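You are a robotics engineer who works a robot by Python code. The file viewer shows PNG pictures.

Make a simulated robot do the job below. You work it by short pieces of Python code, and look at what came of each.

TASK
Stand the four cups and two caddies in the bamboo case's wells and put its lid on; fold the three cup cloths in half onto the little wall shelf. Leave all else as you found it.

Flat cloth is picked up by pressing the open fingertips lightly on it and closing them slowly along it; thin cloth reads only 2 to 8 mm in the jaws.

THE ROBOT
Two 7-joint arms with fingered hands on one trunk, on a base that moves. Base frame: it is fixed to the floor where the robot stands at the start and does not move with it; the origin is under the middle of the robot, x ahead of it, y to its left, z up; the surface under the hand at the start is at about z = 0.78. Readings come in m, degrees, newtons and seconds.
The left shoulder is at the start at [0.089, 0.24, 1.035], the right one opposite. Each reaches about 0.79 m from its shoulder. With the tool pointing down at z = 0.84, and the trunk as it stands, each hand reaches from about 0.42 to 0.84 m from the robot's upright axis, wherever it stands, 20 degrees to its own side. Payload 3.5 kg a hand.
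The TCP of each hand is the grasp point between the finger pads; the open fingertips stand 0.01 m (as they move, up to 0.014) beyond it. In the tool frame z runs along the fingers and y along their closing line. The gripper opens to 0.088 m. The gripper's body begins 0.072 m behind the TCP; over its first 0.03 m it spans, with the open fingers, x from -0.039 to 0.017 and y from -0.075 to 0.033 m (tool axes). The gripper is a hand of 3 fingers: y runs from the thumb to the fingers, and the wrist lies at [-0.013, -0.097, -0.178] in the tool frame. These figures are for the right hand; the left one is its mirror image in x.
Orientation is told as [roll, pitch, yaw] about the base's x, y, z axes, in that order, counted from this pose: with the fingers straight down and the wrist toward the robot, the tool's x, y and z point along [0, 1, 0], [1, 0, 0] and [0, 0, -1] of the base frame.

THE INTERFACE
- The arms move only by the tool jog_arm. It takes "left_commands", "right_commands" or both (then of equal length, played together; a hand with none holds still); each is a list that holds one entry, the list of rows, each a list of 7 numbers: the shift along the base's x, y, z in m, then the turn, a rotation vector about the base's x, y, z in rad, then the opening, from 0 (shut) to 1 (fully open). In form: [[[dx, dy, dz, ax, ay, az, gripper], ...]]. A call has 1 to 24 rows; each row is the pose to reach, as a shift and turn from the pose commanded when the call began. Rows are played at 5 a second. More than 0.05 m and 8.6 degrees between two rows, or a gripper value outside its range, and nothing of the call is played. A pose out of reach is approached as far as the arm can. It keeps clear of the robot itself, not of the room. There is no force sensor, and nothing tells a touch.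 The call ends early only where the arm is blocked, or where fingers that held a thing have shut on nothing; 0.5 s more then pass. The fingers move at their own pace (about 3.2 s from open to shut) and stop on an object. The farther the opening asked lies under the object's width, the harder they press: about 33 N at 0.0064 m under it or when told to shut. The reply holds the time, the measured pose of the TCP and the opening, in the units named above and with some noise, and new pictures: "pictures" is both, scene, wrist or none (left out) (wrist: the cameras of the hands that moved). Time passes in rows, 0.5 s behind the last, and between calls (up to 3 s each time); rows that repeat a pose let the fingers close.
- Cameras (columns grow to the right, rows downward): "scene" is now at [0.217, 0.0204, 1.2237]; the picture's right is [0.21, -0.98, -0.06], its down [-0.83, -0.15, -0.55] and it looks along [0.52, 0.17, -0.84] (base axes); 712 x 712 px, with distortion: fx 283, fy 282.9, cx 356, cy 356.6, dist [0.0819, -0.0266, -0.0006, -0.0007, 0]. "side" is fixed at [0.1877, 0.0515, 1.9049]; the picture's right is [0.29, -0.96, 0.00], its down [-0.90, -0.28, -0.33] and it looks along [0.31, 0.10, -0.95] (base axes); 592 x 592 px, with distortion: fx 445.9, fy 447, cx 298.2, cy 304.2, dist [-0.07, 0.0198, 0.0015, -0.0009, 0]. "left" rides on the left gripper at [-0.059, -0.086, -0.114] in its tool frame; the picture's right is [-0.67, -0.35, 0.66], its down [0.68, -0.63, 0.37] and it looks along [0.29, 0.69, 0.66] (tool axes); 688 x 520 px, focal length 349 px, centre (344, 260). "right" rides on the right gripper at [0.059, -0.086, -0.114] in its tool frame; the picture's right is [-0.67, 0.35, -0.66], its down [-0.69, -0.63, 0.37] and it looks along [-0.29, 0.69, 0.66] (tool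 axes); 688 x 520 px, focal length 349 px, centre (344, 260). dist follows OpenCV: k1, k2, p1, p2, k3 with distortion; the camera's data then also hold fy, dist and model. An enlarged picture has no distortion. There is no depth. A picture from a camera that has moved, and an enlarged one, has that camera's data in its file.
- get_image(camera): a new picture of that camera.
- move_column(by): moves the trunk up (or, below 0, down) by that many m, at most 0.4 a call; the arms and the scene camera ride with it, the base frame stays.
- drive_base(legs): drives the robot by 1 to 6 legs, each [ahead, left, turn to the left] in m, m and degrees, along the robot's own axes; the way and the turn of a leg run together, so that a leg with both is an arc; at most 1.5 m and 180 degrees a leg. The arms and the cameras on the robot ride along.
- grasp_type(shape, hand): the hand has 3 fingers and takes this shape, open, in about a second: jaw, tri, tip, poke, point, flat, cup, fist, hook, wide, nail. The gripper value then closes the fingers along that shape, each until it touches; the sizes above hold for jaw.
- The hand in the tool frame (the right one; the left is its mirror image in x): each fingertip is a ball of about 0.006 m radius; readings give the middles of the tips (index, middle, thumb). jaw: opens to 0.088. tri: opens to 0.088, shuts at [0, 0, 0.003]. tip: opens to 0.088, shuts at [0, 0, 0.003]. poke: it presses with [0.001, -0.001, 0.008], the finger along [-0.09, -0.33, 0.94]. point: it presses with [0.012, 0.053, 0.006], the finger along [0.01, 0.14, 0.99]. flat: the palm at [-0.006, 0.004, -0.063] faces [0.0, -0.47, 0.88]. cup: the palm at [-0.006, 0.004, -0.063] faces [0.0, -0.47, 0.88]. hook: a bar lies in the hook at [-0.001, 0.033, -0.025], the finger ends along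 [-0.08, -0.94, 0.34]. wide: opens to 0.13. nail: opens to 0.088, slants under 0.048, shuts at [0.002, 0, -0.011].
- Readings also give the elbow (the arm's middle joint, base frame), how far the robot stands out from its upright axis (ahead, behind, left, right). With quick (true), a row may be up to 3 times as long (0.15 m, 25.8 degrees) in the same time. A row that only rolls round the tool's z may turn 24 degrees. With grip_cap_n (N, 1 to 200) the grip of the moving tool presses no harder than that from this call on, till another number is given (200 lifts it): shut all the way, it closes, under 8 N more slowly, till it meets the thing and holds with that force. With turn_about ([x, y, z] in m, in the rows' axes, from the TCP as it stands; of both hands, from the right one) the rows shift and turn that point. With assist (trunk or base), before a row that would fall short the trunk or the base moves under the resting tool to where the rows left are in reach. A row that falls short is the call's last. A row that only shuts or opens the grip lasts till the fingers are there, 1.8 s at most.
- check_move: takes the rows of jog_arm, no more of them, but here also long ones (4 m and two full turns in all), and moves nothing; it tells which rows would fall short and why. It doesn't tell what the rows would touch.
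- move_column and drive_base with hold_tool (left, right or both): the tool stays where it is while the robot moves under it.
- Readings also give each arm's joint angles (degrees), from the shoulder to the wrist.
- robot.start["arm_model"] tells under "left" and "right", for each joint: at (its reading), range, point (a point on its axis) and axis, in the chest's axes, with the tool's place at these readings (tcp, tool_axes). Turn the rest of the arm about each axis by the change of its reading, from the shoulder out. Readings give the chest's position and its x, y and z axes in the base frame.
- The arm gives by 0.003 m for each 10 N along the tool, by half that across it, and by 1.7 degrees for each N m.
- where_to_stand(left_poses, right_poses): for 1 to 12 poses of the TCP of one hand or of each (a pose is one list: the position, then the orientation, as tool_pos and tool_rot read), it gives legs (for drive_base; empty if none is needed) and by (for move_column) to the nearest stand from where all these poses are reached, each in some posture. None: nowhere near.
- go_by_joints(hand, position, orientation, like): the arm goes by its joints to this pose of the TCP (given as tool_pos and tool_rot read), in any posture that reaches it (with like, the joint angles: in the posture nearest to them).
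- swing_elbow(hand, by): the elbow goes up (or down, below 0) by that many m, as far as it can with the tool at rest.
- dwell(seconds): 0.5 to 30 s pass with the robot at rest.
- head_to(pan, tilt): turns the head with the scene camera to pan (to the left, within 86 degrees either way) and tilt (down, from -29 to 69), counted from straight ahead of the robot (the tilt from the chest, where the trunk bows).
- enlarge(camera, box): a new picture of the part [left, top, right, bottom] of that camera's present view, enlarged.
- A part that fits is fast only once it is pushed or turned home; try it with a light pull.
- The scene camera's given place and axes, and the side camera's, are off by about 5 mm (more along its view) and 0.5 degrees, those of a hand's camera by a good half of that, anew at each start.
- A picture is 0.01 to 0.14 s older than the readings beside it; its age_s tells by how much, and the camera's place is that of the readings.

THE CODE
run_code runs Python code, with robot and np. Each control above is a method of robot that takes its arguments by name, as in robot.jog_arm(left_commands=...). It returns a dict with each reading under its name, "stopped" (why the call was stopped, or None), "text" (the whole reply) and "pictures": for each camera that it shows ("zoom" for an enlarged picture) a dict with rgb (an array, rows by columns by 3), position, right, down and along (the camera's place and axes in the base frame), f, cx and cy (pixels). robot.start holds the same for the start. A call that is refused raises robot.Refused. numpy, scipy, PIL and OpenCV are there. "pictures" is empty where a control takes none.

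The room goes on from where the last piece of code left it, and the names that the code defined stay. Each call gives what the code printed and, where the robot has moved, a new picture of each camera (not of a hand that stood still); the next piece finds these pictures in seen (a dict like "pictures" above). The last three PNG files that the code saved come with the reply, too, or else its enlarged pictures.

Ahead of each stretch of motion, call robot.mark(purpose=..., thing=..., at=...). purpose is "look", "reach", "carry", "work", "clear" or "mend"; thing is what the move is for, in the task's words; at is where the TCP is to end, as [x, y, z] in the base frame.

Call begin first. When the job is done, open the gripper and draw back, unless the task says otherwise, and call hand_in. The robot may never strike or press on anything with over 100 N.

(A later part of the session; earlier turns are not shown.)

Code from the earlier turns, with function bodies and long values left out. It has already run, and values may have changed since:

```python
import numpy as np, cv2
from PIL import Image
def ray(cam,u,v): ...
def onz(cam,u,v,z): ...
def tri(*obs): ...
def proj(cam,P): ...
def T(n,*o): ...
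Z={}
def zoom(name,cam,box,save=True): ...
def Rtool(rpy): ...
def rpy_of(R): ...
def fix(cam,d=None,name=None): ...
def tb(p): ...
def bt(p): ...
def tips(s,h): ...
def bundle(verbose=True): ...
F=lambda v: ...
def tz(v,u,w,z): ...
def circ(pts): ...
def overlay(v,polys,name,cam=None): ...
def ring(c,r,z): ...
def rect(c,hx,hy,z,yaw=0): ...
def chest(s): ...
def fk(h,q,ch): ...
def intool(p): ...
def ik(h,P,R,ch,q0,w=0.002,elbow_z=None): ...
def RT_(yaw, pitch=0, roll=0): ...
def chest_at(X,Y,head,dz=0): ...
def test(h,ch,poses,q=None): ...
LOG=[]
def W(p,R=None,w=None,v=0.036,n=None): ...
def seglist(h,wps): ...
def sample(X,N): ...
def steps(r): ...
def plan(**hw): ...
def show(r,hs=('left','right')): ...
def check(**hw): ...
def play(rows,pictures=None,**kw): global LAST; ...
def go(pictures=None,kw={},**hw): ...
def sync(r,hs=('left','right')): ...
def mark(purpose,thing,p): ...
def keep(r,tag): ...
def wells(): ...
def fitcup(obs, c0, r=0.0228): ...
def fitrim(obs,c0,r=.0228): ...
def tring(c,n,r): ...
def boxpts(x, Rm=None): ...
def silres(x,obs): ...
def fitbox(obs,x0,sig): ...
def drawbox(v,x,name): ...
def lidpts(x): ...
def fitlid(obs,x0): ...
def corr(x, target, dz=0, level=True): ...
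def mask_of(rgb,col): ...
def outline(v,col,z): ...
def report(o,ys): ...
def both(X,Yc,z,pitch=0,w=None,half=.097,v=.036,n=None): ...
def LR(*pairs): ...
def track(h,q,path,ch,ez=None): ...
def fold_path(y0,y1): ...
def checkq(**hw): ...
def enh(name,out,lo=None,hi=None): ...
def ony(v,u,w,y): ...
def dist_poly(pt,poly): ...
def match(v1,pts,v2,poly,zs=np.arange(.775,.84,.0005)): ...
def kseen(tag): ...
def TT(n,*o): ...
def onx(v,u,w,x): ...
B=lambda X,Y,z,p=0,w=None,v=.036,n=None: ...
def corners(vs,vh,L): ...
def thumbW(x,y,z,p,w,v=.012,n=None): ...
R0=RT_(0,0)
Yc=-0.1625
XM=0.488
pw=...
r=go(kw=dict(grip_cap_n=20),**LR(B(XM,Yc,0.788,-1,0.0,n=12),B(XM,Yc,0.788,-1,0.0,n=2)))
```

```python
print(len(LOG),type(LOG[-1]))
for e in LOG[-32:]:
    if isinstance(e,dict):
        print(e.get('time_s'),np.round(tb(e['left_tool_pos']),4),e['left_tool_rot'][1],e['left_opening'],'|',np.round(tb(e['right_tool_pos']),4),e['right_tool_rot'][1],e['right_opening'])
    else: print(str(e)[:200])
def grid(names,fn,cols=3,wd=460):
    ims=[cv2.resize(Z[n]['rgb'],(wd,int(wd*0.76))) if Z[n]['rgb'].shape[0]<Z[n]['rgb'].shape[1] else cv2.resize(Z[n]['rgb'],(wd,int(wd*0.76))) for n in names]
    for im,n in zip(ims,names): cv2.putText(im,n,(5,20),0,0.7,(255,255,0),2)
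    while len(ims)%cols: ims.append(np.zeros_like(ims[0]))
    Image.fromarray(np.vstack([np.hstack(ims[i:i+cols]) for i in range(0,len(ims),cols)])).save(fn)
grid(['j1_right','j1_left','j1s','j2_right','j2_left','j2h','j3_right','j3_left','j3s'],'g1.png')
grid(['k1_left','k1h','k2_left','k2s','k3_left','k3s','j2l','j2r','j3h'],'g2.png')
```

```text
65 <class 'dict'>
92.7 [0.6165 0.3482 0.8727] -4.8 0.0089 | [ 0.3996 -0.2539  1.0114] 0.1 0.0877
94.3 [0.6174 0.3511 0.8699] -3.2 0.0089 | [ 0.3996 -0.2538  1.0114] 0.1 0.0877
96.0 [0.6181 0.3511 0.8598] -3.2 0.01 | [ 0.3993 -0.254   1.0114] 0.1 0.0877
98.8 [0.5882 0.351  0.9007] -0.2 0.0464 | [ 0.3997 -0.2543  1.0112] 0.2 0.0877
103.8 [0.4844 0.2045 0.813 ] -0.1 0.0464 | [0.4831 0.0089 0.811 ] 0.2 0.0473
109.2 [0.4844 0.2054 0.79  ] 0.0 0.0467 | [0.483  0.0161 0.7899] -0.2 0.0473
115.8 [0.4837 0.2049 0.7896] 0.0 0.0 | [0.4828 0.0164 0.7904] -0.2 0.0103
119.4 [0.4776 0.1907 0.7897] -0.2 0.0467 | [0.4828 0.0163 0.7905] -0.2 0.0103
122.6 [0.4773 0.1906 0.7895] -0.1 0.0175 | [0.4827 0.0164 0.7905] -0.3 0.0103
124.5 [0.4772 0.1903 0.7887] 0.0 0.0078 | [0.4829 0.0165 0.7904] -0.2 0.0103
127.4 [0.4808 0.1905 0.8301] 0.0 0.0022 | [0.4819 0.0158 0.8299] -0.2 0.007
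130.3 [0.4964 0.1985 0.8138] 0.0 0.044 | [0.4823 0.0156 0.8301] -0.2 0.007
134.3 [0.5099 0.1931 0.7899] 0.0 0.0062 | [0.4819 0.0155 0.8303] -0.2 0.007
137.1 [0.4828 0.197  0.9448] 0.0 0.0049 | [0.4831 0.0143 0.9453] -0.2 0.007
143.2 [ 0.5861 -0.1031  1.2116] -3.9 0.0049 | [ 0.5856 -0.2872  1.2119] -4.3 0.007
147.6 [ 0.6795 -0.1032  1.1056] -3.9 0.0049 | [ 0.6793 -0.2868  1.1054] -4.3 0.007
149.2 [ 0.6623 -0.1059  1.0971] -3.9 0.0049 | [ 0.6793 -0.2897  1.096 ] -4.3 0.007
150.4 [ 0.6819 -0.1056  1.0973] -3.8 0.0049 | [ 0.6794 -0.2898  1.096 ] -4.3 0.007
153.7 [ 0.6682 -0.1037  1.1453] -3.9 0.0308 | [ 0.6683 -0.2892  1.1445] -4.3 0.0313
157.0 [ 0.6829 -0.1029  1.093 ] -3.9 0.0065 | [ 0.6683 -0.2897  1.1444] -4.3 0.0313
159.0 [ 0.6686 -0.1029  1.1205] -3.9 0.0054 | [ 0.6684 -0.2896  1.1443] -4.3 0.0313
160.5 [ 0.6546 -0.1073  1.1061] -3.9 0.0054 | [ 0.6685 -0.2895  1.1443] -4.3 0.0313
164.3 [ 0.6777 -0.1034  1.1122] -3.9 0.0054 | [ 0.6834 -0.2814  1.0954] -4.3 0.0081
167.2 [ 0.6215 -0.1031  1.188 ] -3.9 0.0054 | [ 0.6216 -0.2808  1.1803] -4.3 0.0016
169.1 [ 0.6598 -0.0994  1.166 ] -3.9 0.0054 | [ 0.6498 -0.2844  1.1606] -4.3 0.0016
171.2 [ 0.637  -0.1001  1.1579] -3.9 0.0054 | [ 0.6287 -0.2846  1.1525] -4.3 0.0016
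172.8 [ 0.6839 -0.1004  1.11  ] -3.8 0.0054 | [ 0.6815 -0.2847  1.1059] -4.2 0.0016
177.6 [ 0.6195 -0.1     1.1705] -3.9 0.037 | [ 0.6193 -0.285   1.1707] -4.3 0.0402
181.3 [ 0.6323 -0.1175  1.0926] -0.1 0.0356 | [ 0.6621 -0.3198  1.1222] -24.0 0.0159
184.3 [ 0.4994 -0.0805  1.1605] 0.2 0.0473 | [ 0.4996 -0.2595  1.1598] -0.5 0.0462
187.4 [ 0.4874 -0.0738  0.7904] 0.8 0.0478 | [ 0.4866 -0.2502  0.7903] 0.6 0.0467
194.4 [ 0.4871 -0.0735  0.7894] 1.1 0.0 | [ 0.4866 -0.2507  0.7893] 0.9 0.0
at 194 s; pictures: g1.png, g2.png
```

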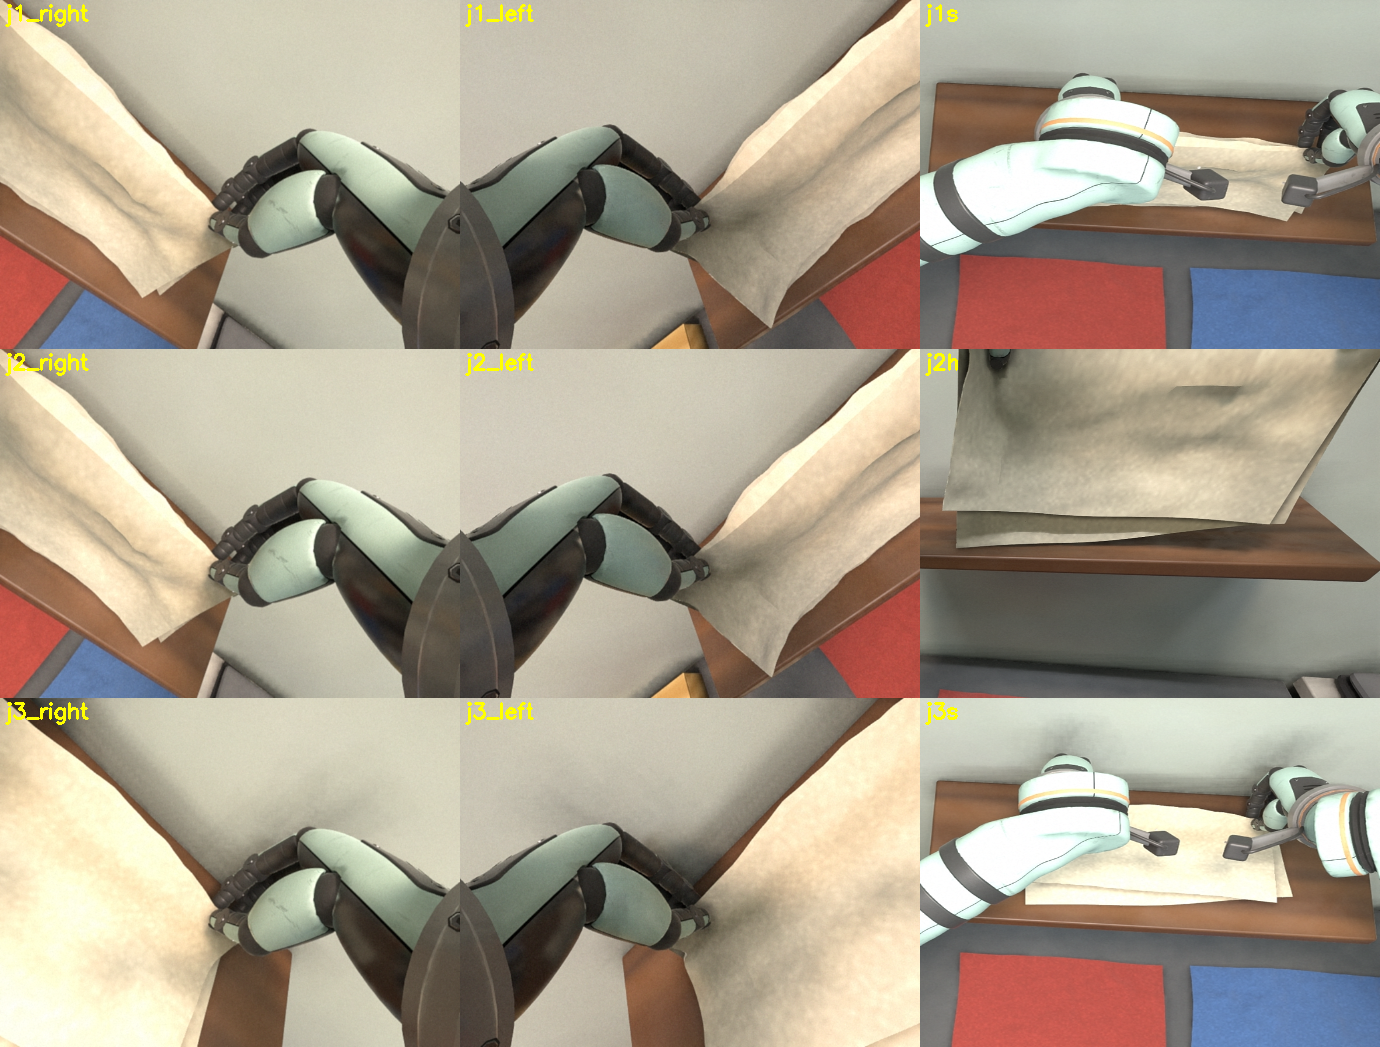

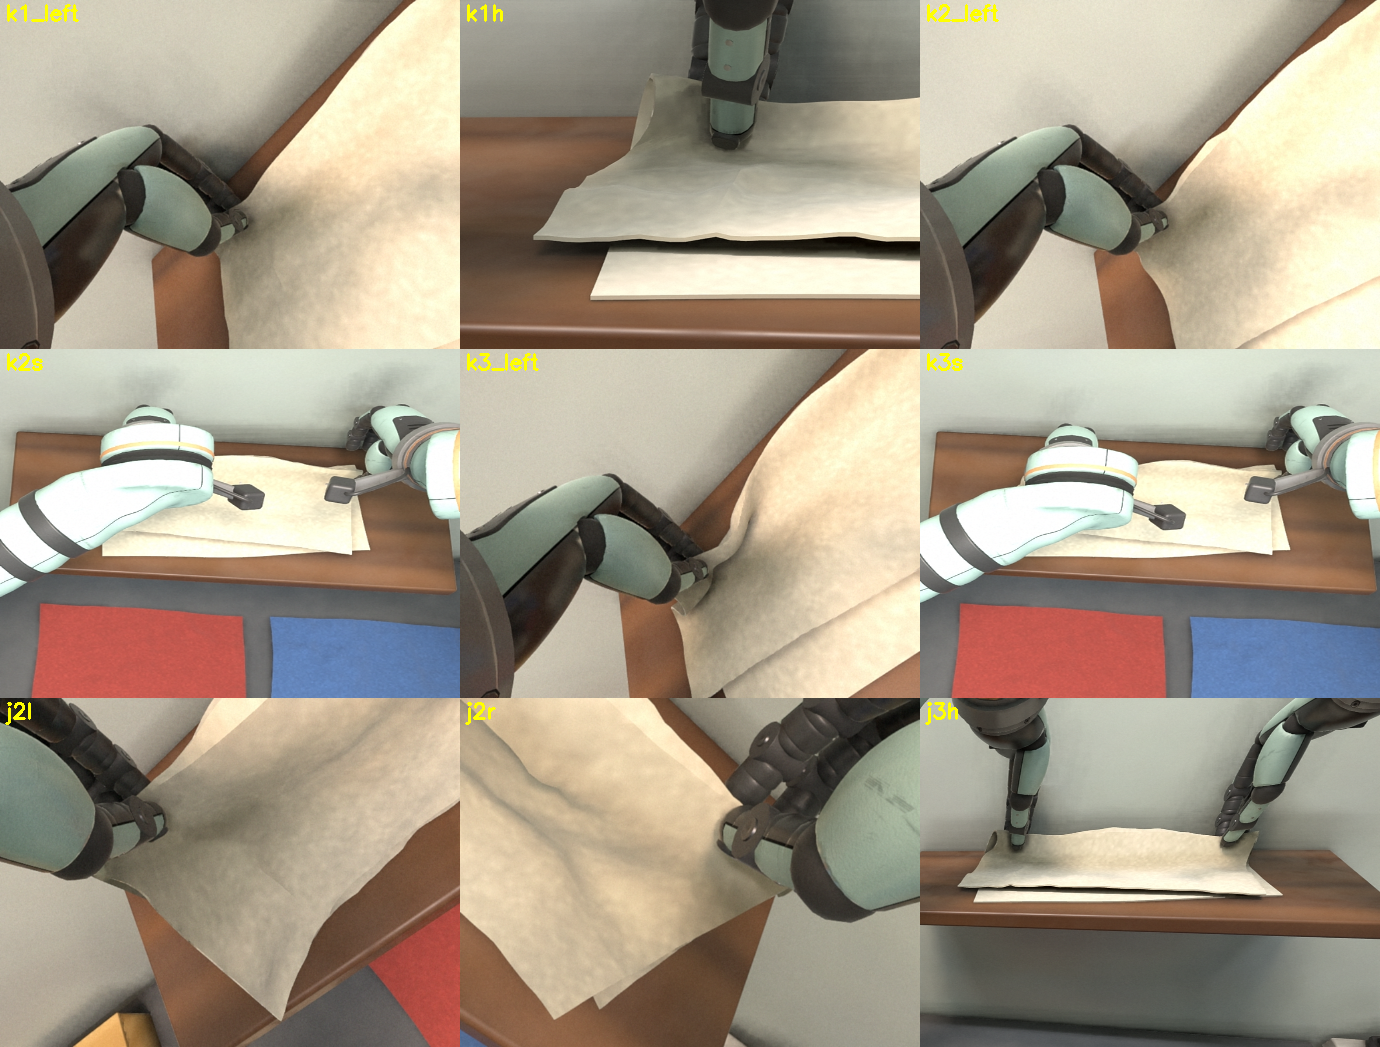

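```python
grid(['i2_right','i2_left','i2s','i2r2','i2r3','i2s2','i4_left','i4s','i4l'],'g1.png')
grid(['i5_right','i5_left','i5s','i6_left','i6s','i6h','i7_left','i7s','i8_left'],'g2.png')
for e in LOG[-28:-22]: print(e['time_s'],e['left_fingertips'],e['right_fingertips'])
```

```text
103.8 [[-0.0049, 0.0293, 0.0035], [0.0101, 0.0305, 0.0032], [0.0009, -0.0297, 0.0029]] [[0.0057, 0.0301, 0.0032], [-0.009, 0.0297, 0.0026], [-0.0003, -0.0311, 0.0027]]
109.2 [[-0.0049, 0.0293, 0.0035], [0.0101, 0.0305, 0.0032], [0.0009, -0.0297, 0.0029]] [[0.0057, 0.0301, 0.0032], [-0.009, 0.0297, 0.0026], [-0.0003, -0.0311, 0.0027]]
115.8 [[-0.005, 0.0012, 0.0032], [0.0085, -0.0001, 0.0028], [0.0021, 0.0004, 0.0024]] [[0.004, 0.0077, 0.0023], [-0.0093, 0.0098, 0.0018], [0.0009, -0.004, 0.0003]]
119.4 [[-0.0052, 0.0303, 0.0041], [0.0088, 0.0293, 0.0026], [-0.0001, -0.0308, 0.0021]] [[0.004, 0.0077, 0.0023], [-0.0093, 0.0098, 0.0018], [0.0009, -0.004, 0.0003]]
122.6 [[-0.0047, 0.013, 0.0034], [0.0086, 0.0147, 0.003], [-0.0002, -0.0131, 0.0015]] [[0.004, 0.0077, 0.0023], [-0.0093, 0.0098, 0.0018], [0.0009, -0.004, 0.0003]]
124.5 [[-0.0009, 0.0063, 0.0021], [0.0087, 0.0078, 0.0018], [-0.0006, -0.0042, -0.0007]] [[0.004, 0.0077, 0.0023], [-0.0093, 0.0098, 0.0018], [0.0009, -0.004, 0.0003]]
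at 194 s; pictures: g1.png, g2.png
```

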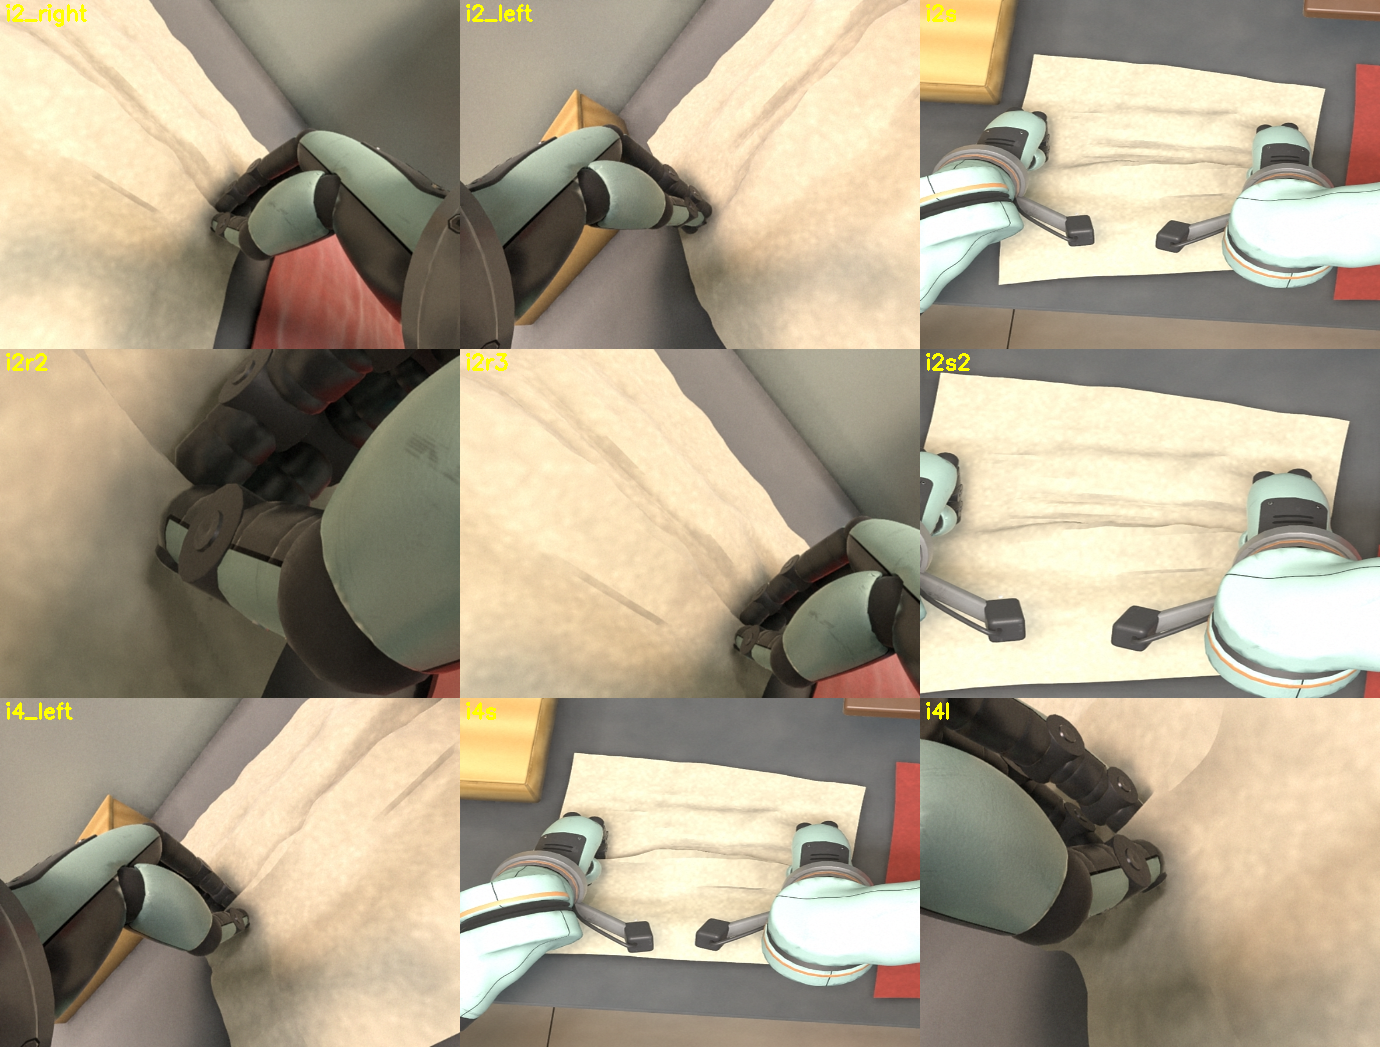

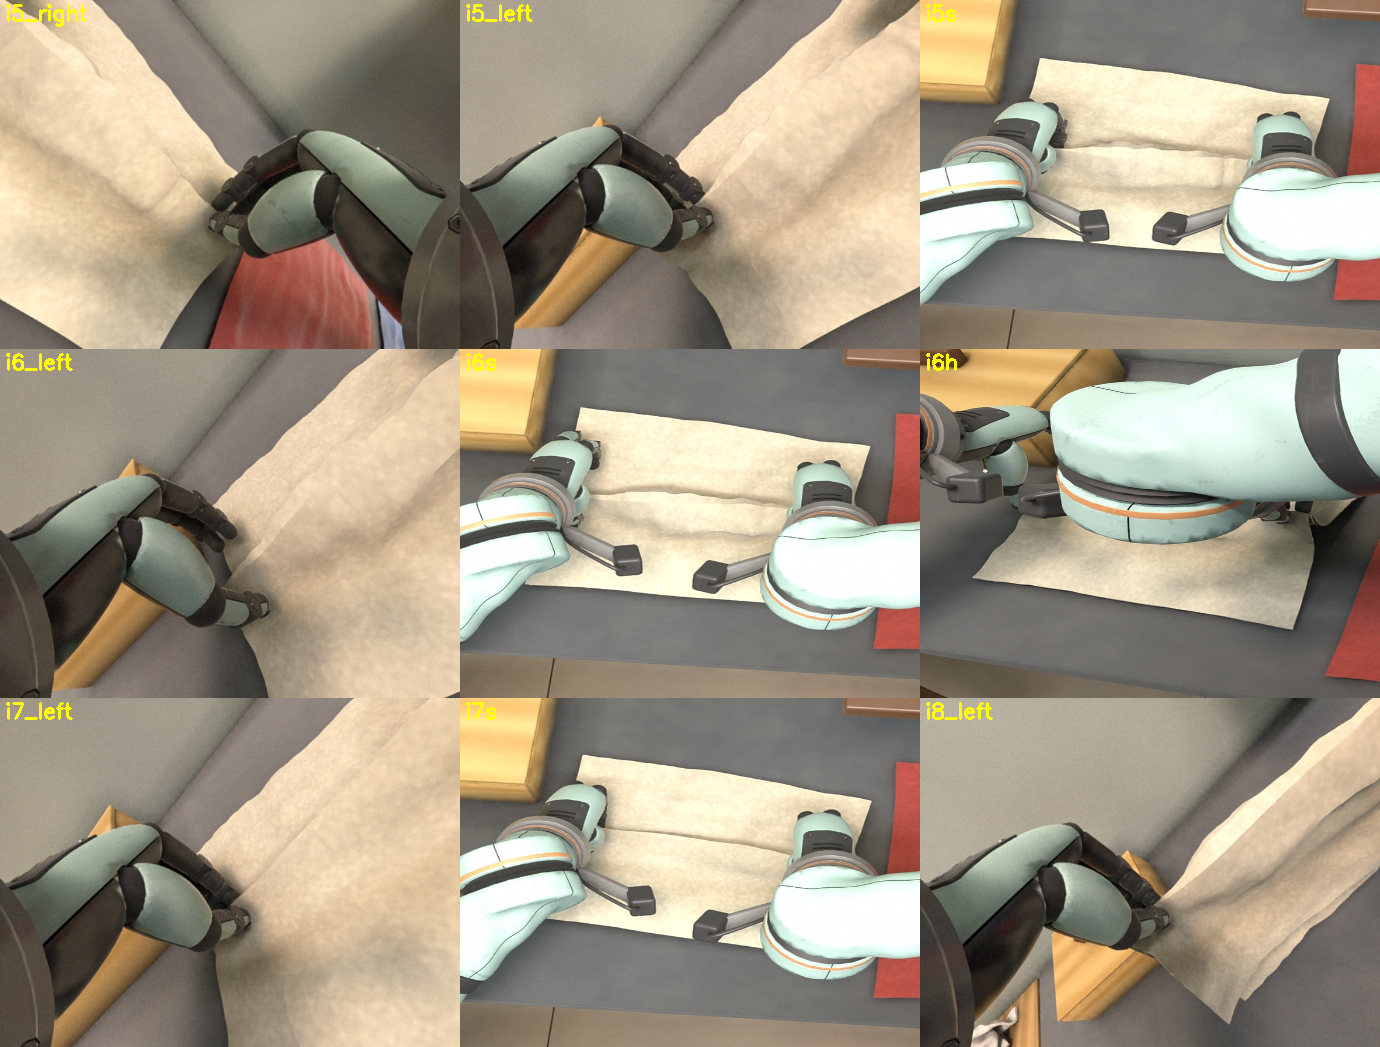

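```python
xl,xr=0.484,0.479;yl,yr=-0.074,-0.251
def P2(z,p,w,v=.036,n=None,dx=0): return W([xl+dx,yl,z],RT_(0,p),w,v,n),W([xr+dx,yr,z],RT_(0,p),w,v,n)
mark('mend','red cup cloth',[0.4815,Yc,0.7875])
r=go(**LR(P2(0.796,0,0.004,n=1),P2(0.797,0.7,0.062,n=11),P2(0.7875,0.7,0.062,n=3)))
def edges(v,col,ys):
    m=mask_of(Z[v]['rgb'],col);cam=F(v)
    cs,_=cv2.findContours(m.astype(np.uint8),cv2.RETR_LIST,cv2.CHAIN_APPROX_NONE);c=np.vstack([c[:,0] for c in cs if len(c)>100])
    P=np.array([tb(onz(cam,u,w,0.781)) for u,w in c.astype(float)])
    print(v,[(y,)+tuple(np.round([P[np.abs(P[:,1]-y)<.004,0].min(),P[np.abs(P[:,1]-y)<.004,0].max()],4).tolist()) for y in ys])
zoom('a','side',[305,280,435,410],False);edges('a','red',[yl,Yc,yr])
r=go(**LR(P2(0.7875,0.7,0.032,n=7)))
zoom('a','side',[305,280,435,410]);edges('a','red',[yl,Yc,yr])
zoom('c','scene',[320,290,500,470])
print(r['left_fingertips'],r['right_fingertips'])
```

```text
t 199.4 stopped None
left tab [ 0.4833 -0.0739  0.7899] err mm [-0.7  0.1  2.4] rpy [ 0.  -0.6 -0.3] open 0.0626 elbow [0.359 0.225 0.946] q [72.6, 48.7, -62.7, 128.2, 73.8, -117.6, 126.2]
right tab [ 0.4782 -0.2506  0.7898] err mm [-0.8  0.4  2.3] rpy [ 0.5 -0.8  0. ] open 0.0616 elbow [ 0.387 -0.523  1.094] q [107.2, 53.9, -101.4, 129.9, -163.4, 89.5, -93.5]
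a [(-0.074, 0.3599, 0.6048), (-0.1625, 0.3593, 0.6033), (-0.251, 0.3585, 0.595)]
t 207.5 stopped None
left tab [ 0.4835 -0.0738  0.7883] err mm [-0.5  0.2  0.8] rpy [-0.1 -0.6 -0.2] open 0.0194 elbow [0.36  0.225 0.945] q [72.6, 48.6, -62.8, 128.4, 73.6, -117.8, 126.6]
right tab [ 0.4786 -0.2507  0.7882] err mm [-0.4  0.3  0.7] rpy [ 0.4 -0.8  0.1] open 0.0208 elbow [ 0.387 -0.523  1.093] q [107.2, 53.9, -101.6, 130.2, -163.8, 89.8, -93.3]
a [(-0.074, 0.5371, 0.6111), (-0.1625, 0.3894, 0.6106), (-0.251, 0.3882, 0.6031)]
[[-0.0044, 0.0124, 0.0011], [0.0095, 0.0128, 0.0009], [-0.0012, -0.0024, -0.0017]] [[0.0057, 0.0099, 0.0011], [-0.0089, 0.0156, 0.002], [0.0011, -0.0022, -0.0014]]
at 208 s; pictures: scene, right, left, side, a.png, c.png
```

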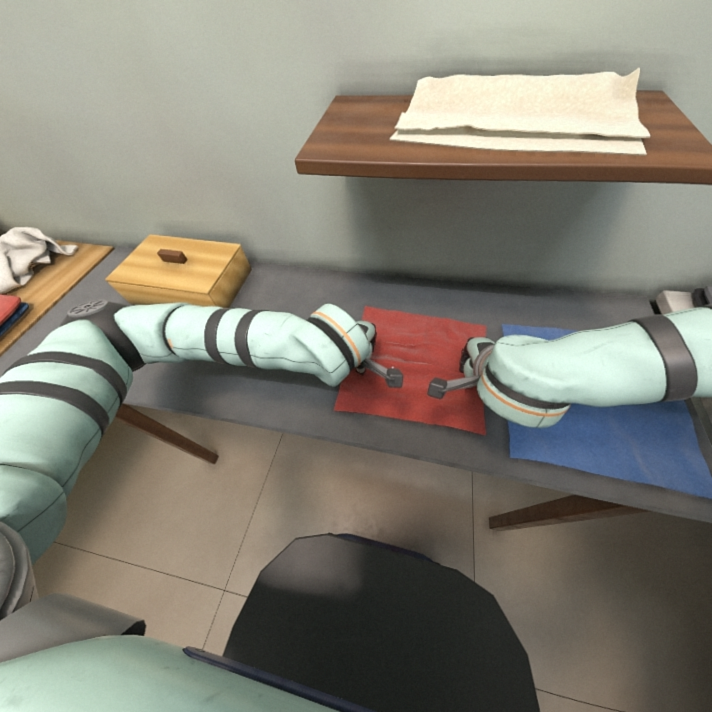

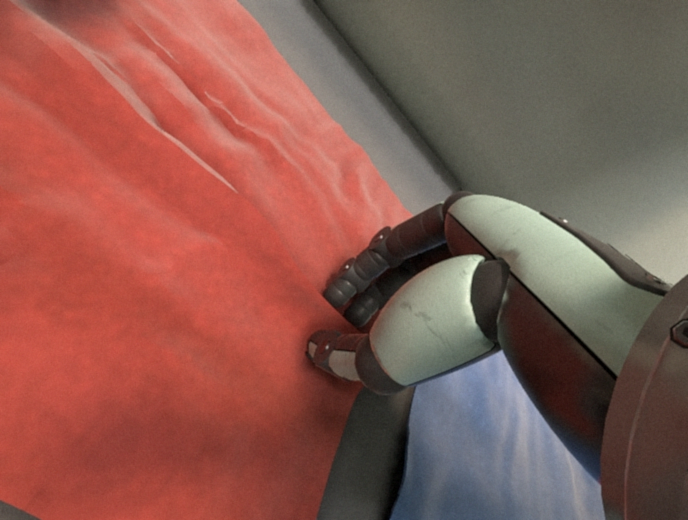

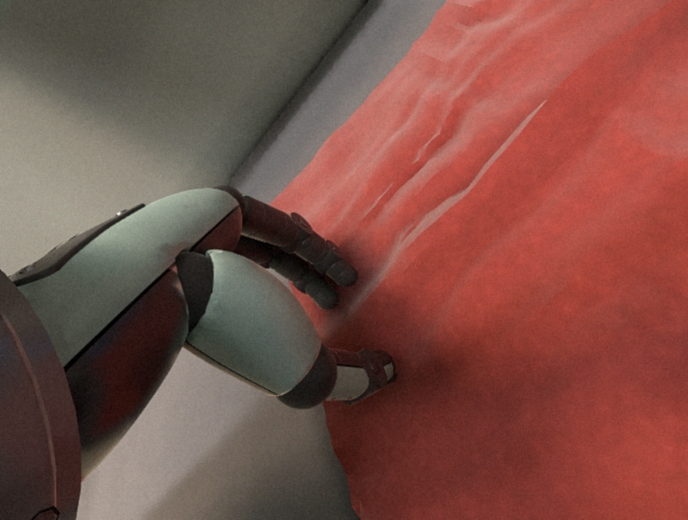

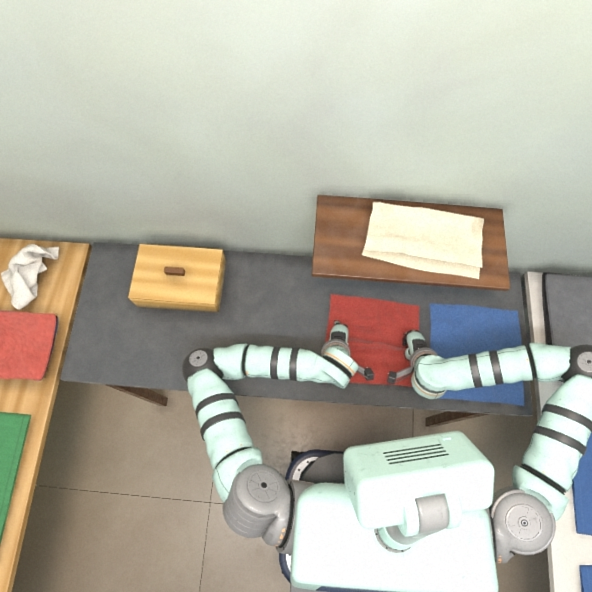

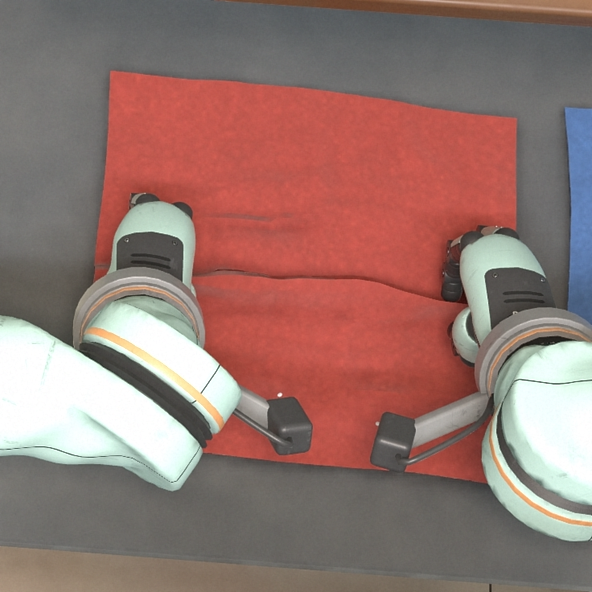

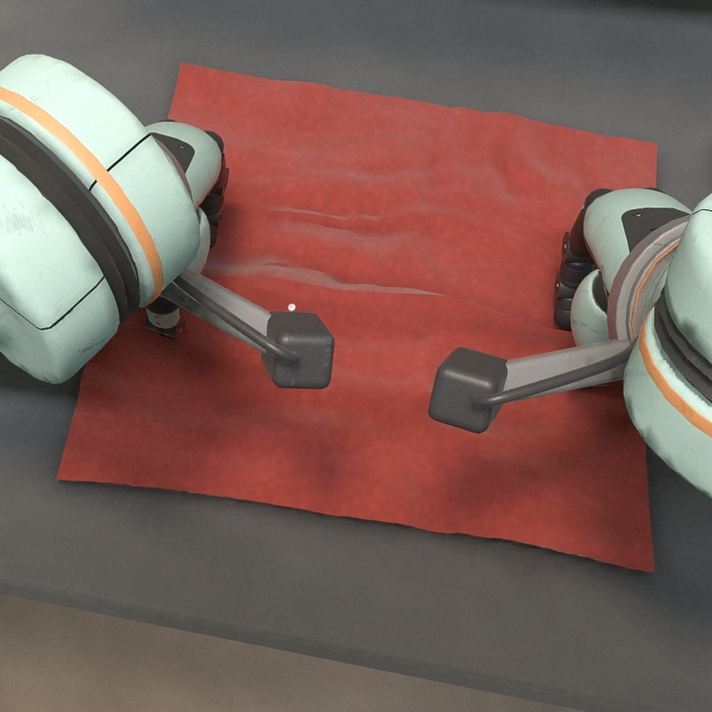

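```python
q=robot.get_image(camera='left');print({k:v for k,v in q.items() if k not in('pictures','text')});print(q['text'][:600])
zoom('l','left',[270,220,450,400])
zoom('r','right',[240,220,420,400])
zoom('a','side',[305,280,435,410],False);edges('a','red',[-.05,yl,-.12,Yc,-.2,yr])
zoom('c','scene',[320,290,500,470],False);edges('c','red',[-.05,yl,-.12,Yc,-.2,yr,-.275])
```

```text
{'stopped': None, 'taken': ''}
taken
a [(-0.05, 0.4855, 0.6157), (-0.074, 0.5378, 0.6144), (-0.12, 0.3851, 0.6137), (-0.1625, 0.3855, 0.6122), (-0.2, 0.3868, 0.6099), (-0.251, 0.3872, 0.6042)]
c [(-0.05, 0.3801, 0.6185), (-0.074, 0.3828, 0.6164), (-0.12, 0.3859, 0.6156), (-0.1625, 0.3862, 0.6129), (-0.2, 0.3872, 0.6109), (-0.251, 0.3889, 0.6063), (-0.275, 0.3875, 0.6053)]
at 208 s; pictures: l.png, r.png
```

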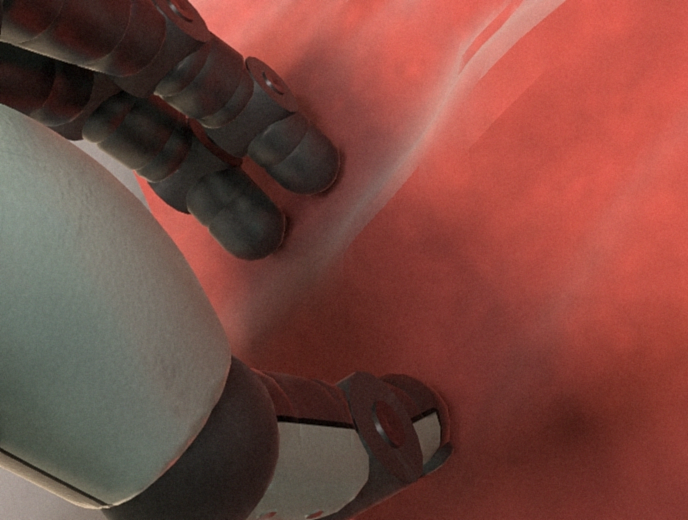

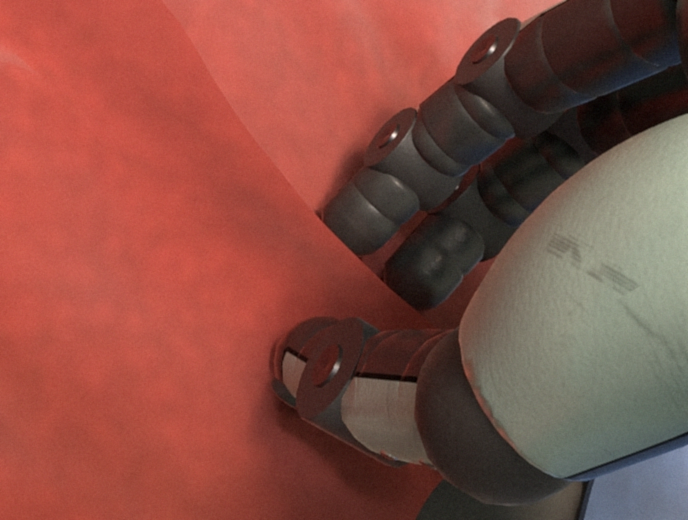

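```python
mark('reach','red cup cloth',[0.483,Yc,0.7875])
r=go(**LR(P2(0.7872,0.3,0.0,n=8,dx=0.002),P2(0.7872,0.3,0.0,n=2,dx=0.002)))
print(r['left_fingertips'],r['right_fingertips'])
zoom('a','side',[305,280,435,410],False);edges('a','red',[-.05,yl,-.12,Yc,-.2,yr])
zoom('l','left',[270,220,450,400])
zoom('r','right',[240,220,420,400])
zoom('c','scene',[320,290,500,470]);edges('c','red',[-.05,yl,-.12,Yc,-.2,yr,-.275])
```

```text
t 234.6 stopped None
left tab [ 0.4856 -0.074   0.7902] err mm [-0.4 -0.   3. ] rpy [ 0.  -0.4 -0.2] open 0.0313 elbow [0.36  0.225 0.946] q [72.8, 48.6, -62.5, 127.7, 74.1, -117.4, 125.8]
right tab [ 0.4798 -0.2512  0.7894] err mm [-1.2 -0.2  2.2] rpy [ 0.5 -0.9 -0. ] open 0.0008 elbow [ 0.387 -0.524  1.094] q [107.1, 54.0, -101.4, 129.8, -163.5, 89.4, -93.6]
[[-0.0052, 0.0227, 0.0031], [0.0088, 0.0221, 0.0027], [0.0, -0.0223, 0.0019]] [[0.006, 0.0041, 0.003], [-0.0092, 0.0048, 0.0023], [0.0011, -0.0048, 0.0022]]
a [(-0.05, 0.3751, 0.619), (-0.074, 0.3782, 0.6173), (-0.12, 0.3818, 0.615), (-0.1625, 0.3832, 0.6125), (-0.2, 0.3857, 0.6087), (-0.251, 0.3905, 0.6017)]
c [(-0.05, 0.3759, 0.6219), (-0.074, 0.3789, 0.6192), (-0.12, 0.382, 0.6169), (-0.1625, 0.3837, 0.613), (-0.2, 0.3863, 0.6096), (-0.251, 0.3923, 0.603), (-0.275, 0.393, 0.6007)]
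at 235 s; pictures: scene, right, left, side, l.png, r.png, c.png
```

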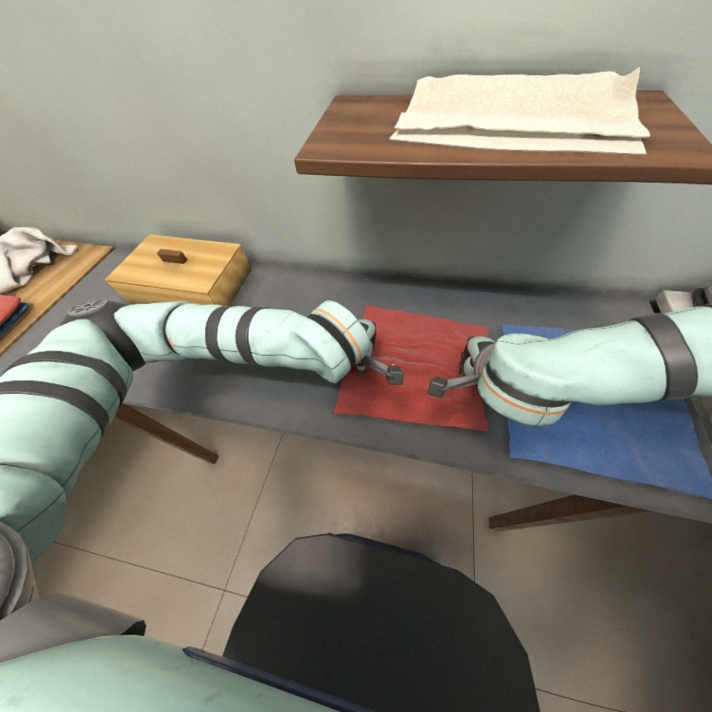

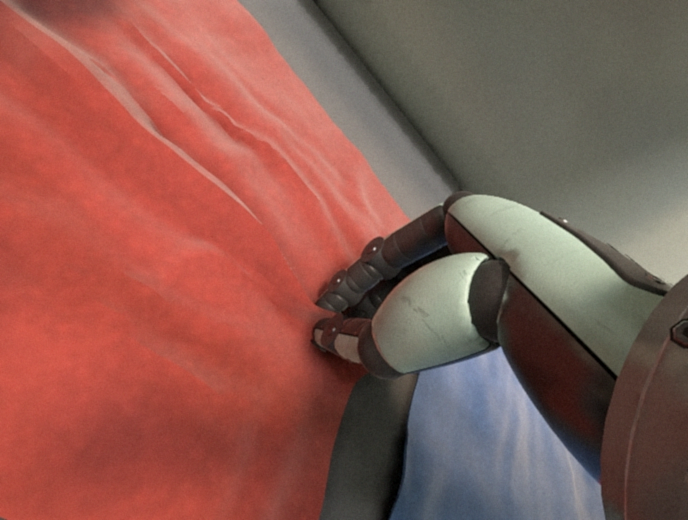

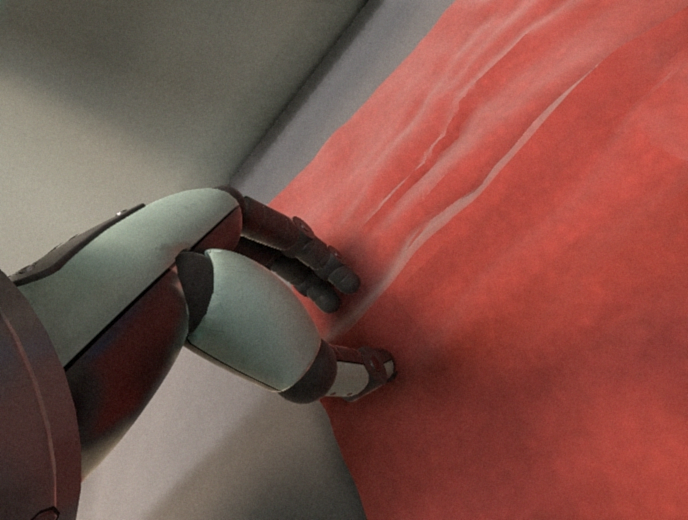

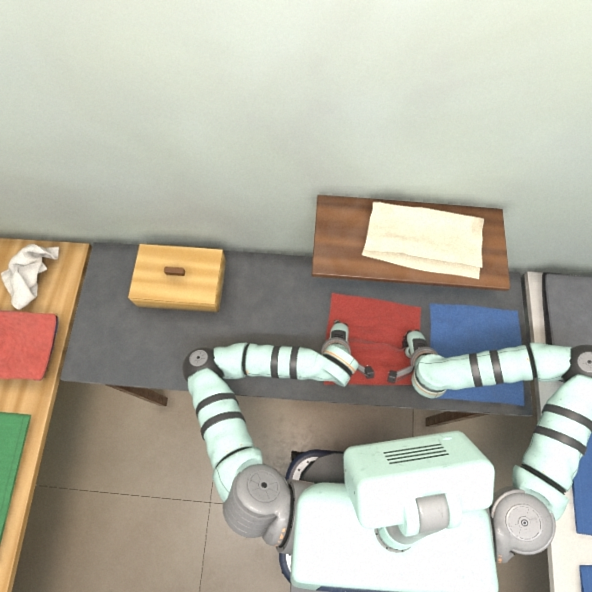

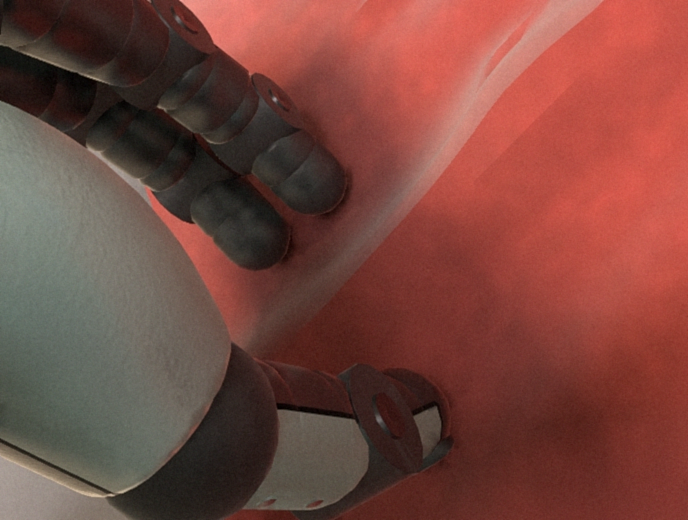

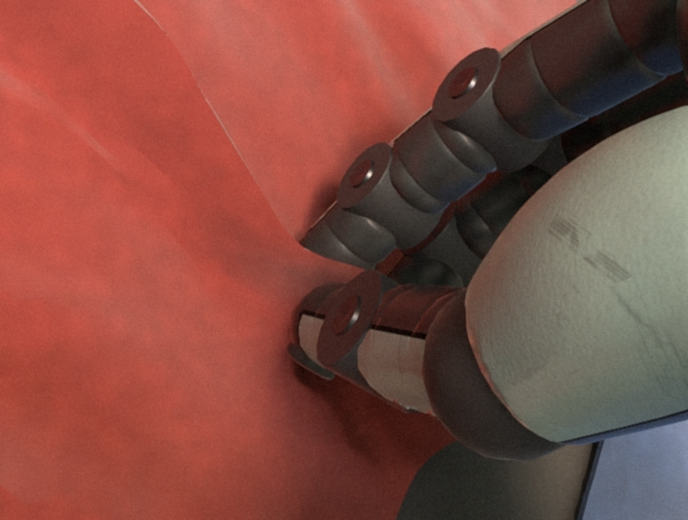

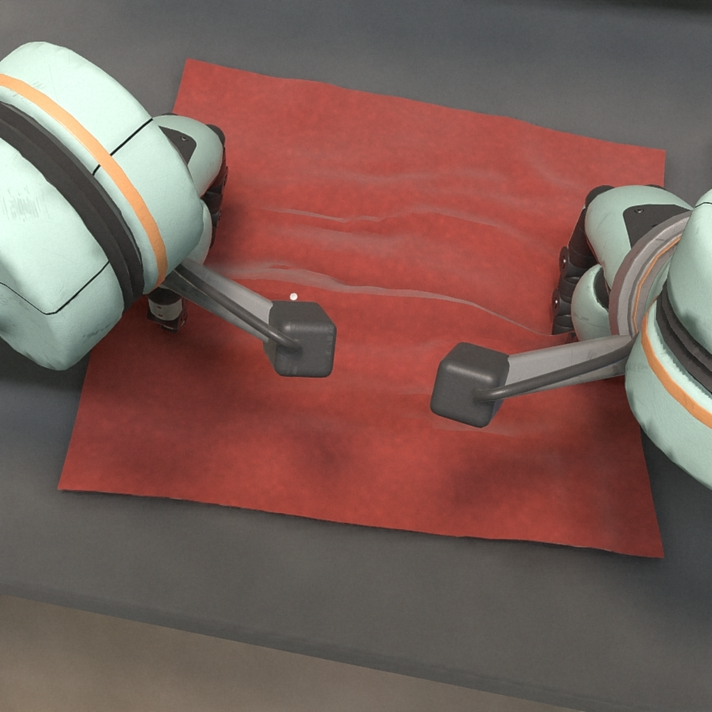

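```python
mark('mend','red cup cloth',[0.502,yl,0.7885])
Rq=RT_(0,0.3)
r=go(left=[W([0.486,yl,0.795],Rq,0.034,n=1),W([0.484,yl,0.796],Rq,0.058,n=5),W([0.484,yl,0.7883],Rq,0.058,n=3),W([0.484,yl,0.7883],Rq,0.058,n=1),W([0.502,yl,0.7883],Rq,0.0,n=11),W([0.502,yl,0.7883],Rq,0.0,n=3)],kw=dict(grip_cap_n=30))
print(r['left_fingertips'],r['right_fingertips'])
zoom('l','left',[270,220,450,400])
zoom('a','side',[305,280,435,410]);edges('a','red',[-.05,yl,-.12,Yc,-.2,yr])
```

```text
t 241.1 stopped None
left tab [ 0.5007 -0.0737  0.79  ] err mm [-1.3  0.3  1.7] rpy [-0.1 -0.2 -0.2] open 0.0046 elbow [0.361 0.224 0.947] q [73.0, 48.4, -61.6, 124.6, 73.1, -114.5, 122.0]
[[-0.0051, 0.0075, 0.0033], [0.0071, 0.0039, 0.0025], [-0.0021, -0.0007, -0.0005]] [[0.006, 0.0041, 0.003], [-0.0092, 0.0048, 0.0023], [0.0011, -0.0048, 0.0022]]
a [(-0.05, 0.5106, 0.6158), (-0.074, 0.5567, 0.6148), (-0.12, 0.402, 0.6132), (-0.1625, 0.3971, 0.6115), (-0.2, 0.3945, 0.6083), (-0.251, 0.3893, 0.6018)]
at 241 s; pictures: scene, left, side, l.png, a.png
```

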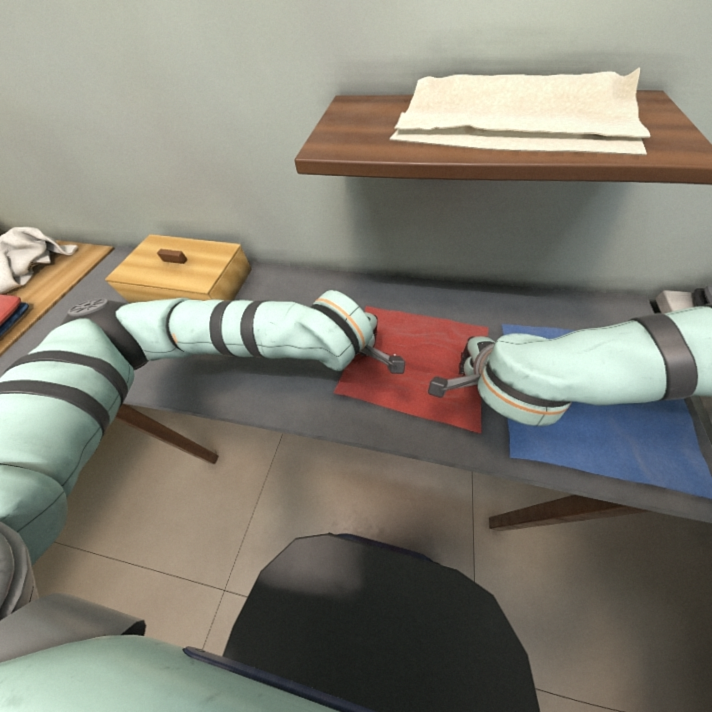

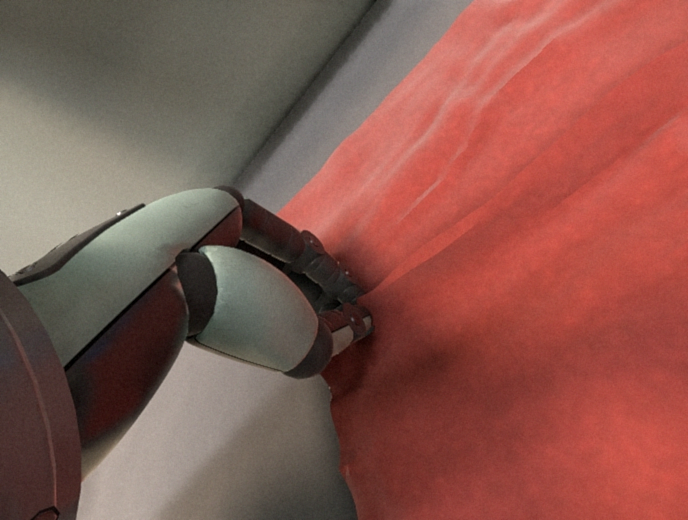

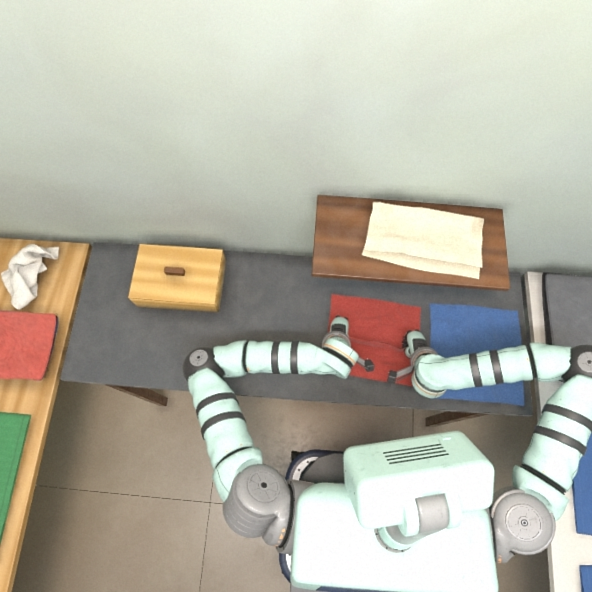

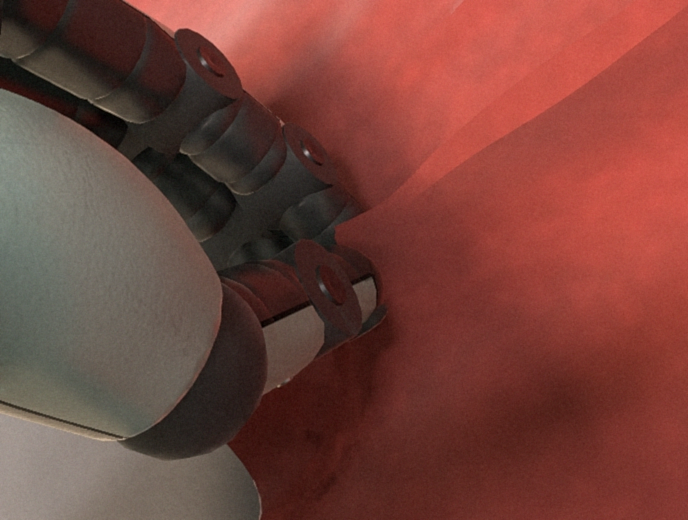

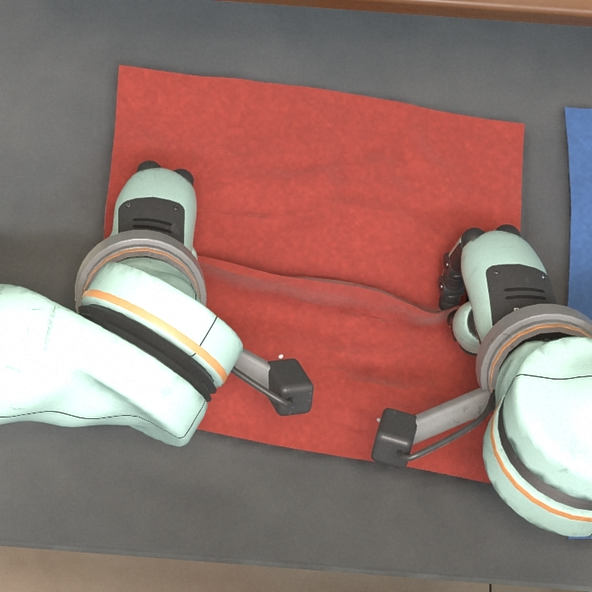

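```python
H=0.0892
mark('carry','red cup cloth',[0.487,Yc,0.95])
r=go(left=[W([0.499,yl,0.81],R0,None,0.008),W([0.490,Yc+H,0.87],R0,None,0.018),W([0.487,Yc+H,0.95],R0,None,0.025)],
     right=[W([0.482,yr,0.81],R0,None,0.008),W([0.486,Yc-H,0.87],R0,None,0.018),W([0.487,Yc-H,0.95],R0,None,0.025)])
print(r['left_fingertips'],r['right_fingertips'])
zoom('c','scene',[300,210,540,450])
```

```text
t 244.3 stopped None
left tab [ 0.4863 -0.0734  0.9507] err mm [-0.7 -0.1  0.7] rpy [-0.2 -0.2 -0.1] open 0.0038 elbow [0.38  0.221 1.072] q [96.9, 55.8, -55.1, 128.0, 108.9, -126.4, 132.1]
right tab [ 0.487  -0.2517  0.9498] err mm [ 0.   0.  -0.2] rpy [ 0.3 -0.3 -0. ] open 0.0008 elbow [ 0.344 -0.545  1.185] q [125.4, 64.1, -89.3, 129.0, -135.0, 92.7, -111.5]
[[-0.0051, 0.0075, 0.0033], [0.0071, 0.0039, 0.0025], [-0.0021, -0.0007, -0.0005]] [[0.006, 0.0041, 0.003], [-0.0092, 0.0048, 0.0023], [0.0011, -0.0048, 0.0022]]
at 245 s; pictures: scene, right, left, side, c.png
```

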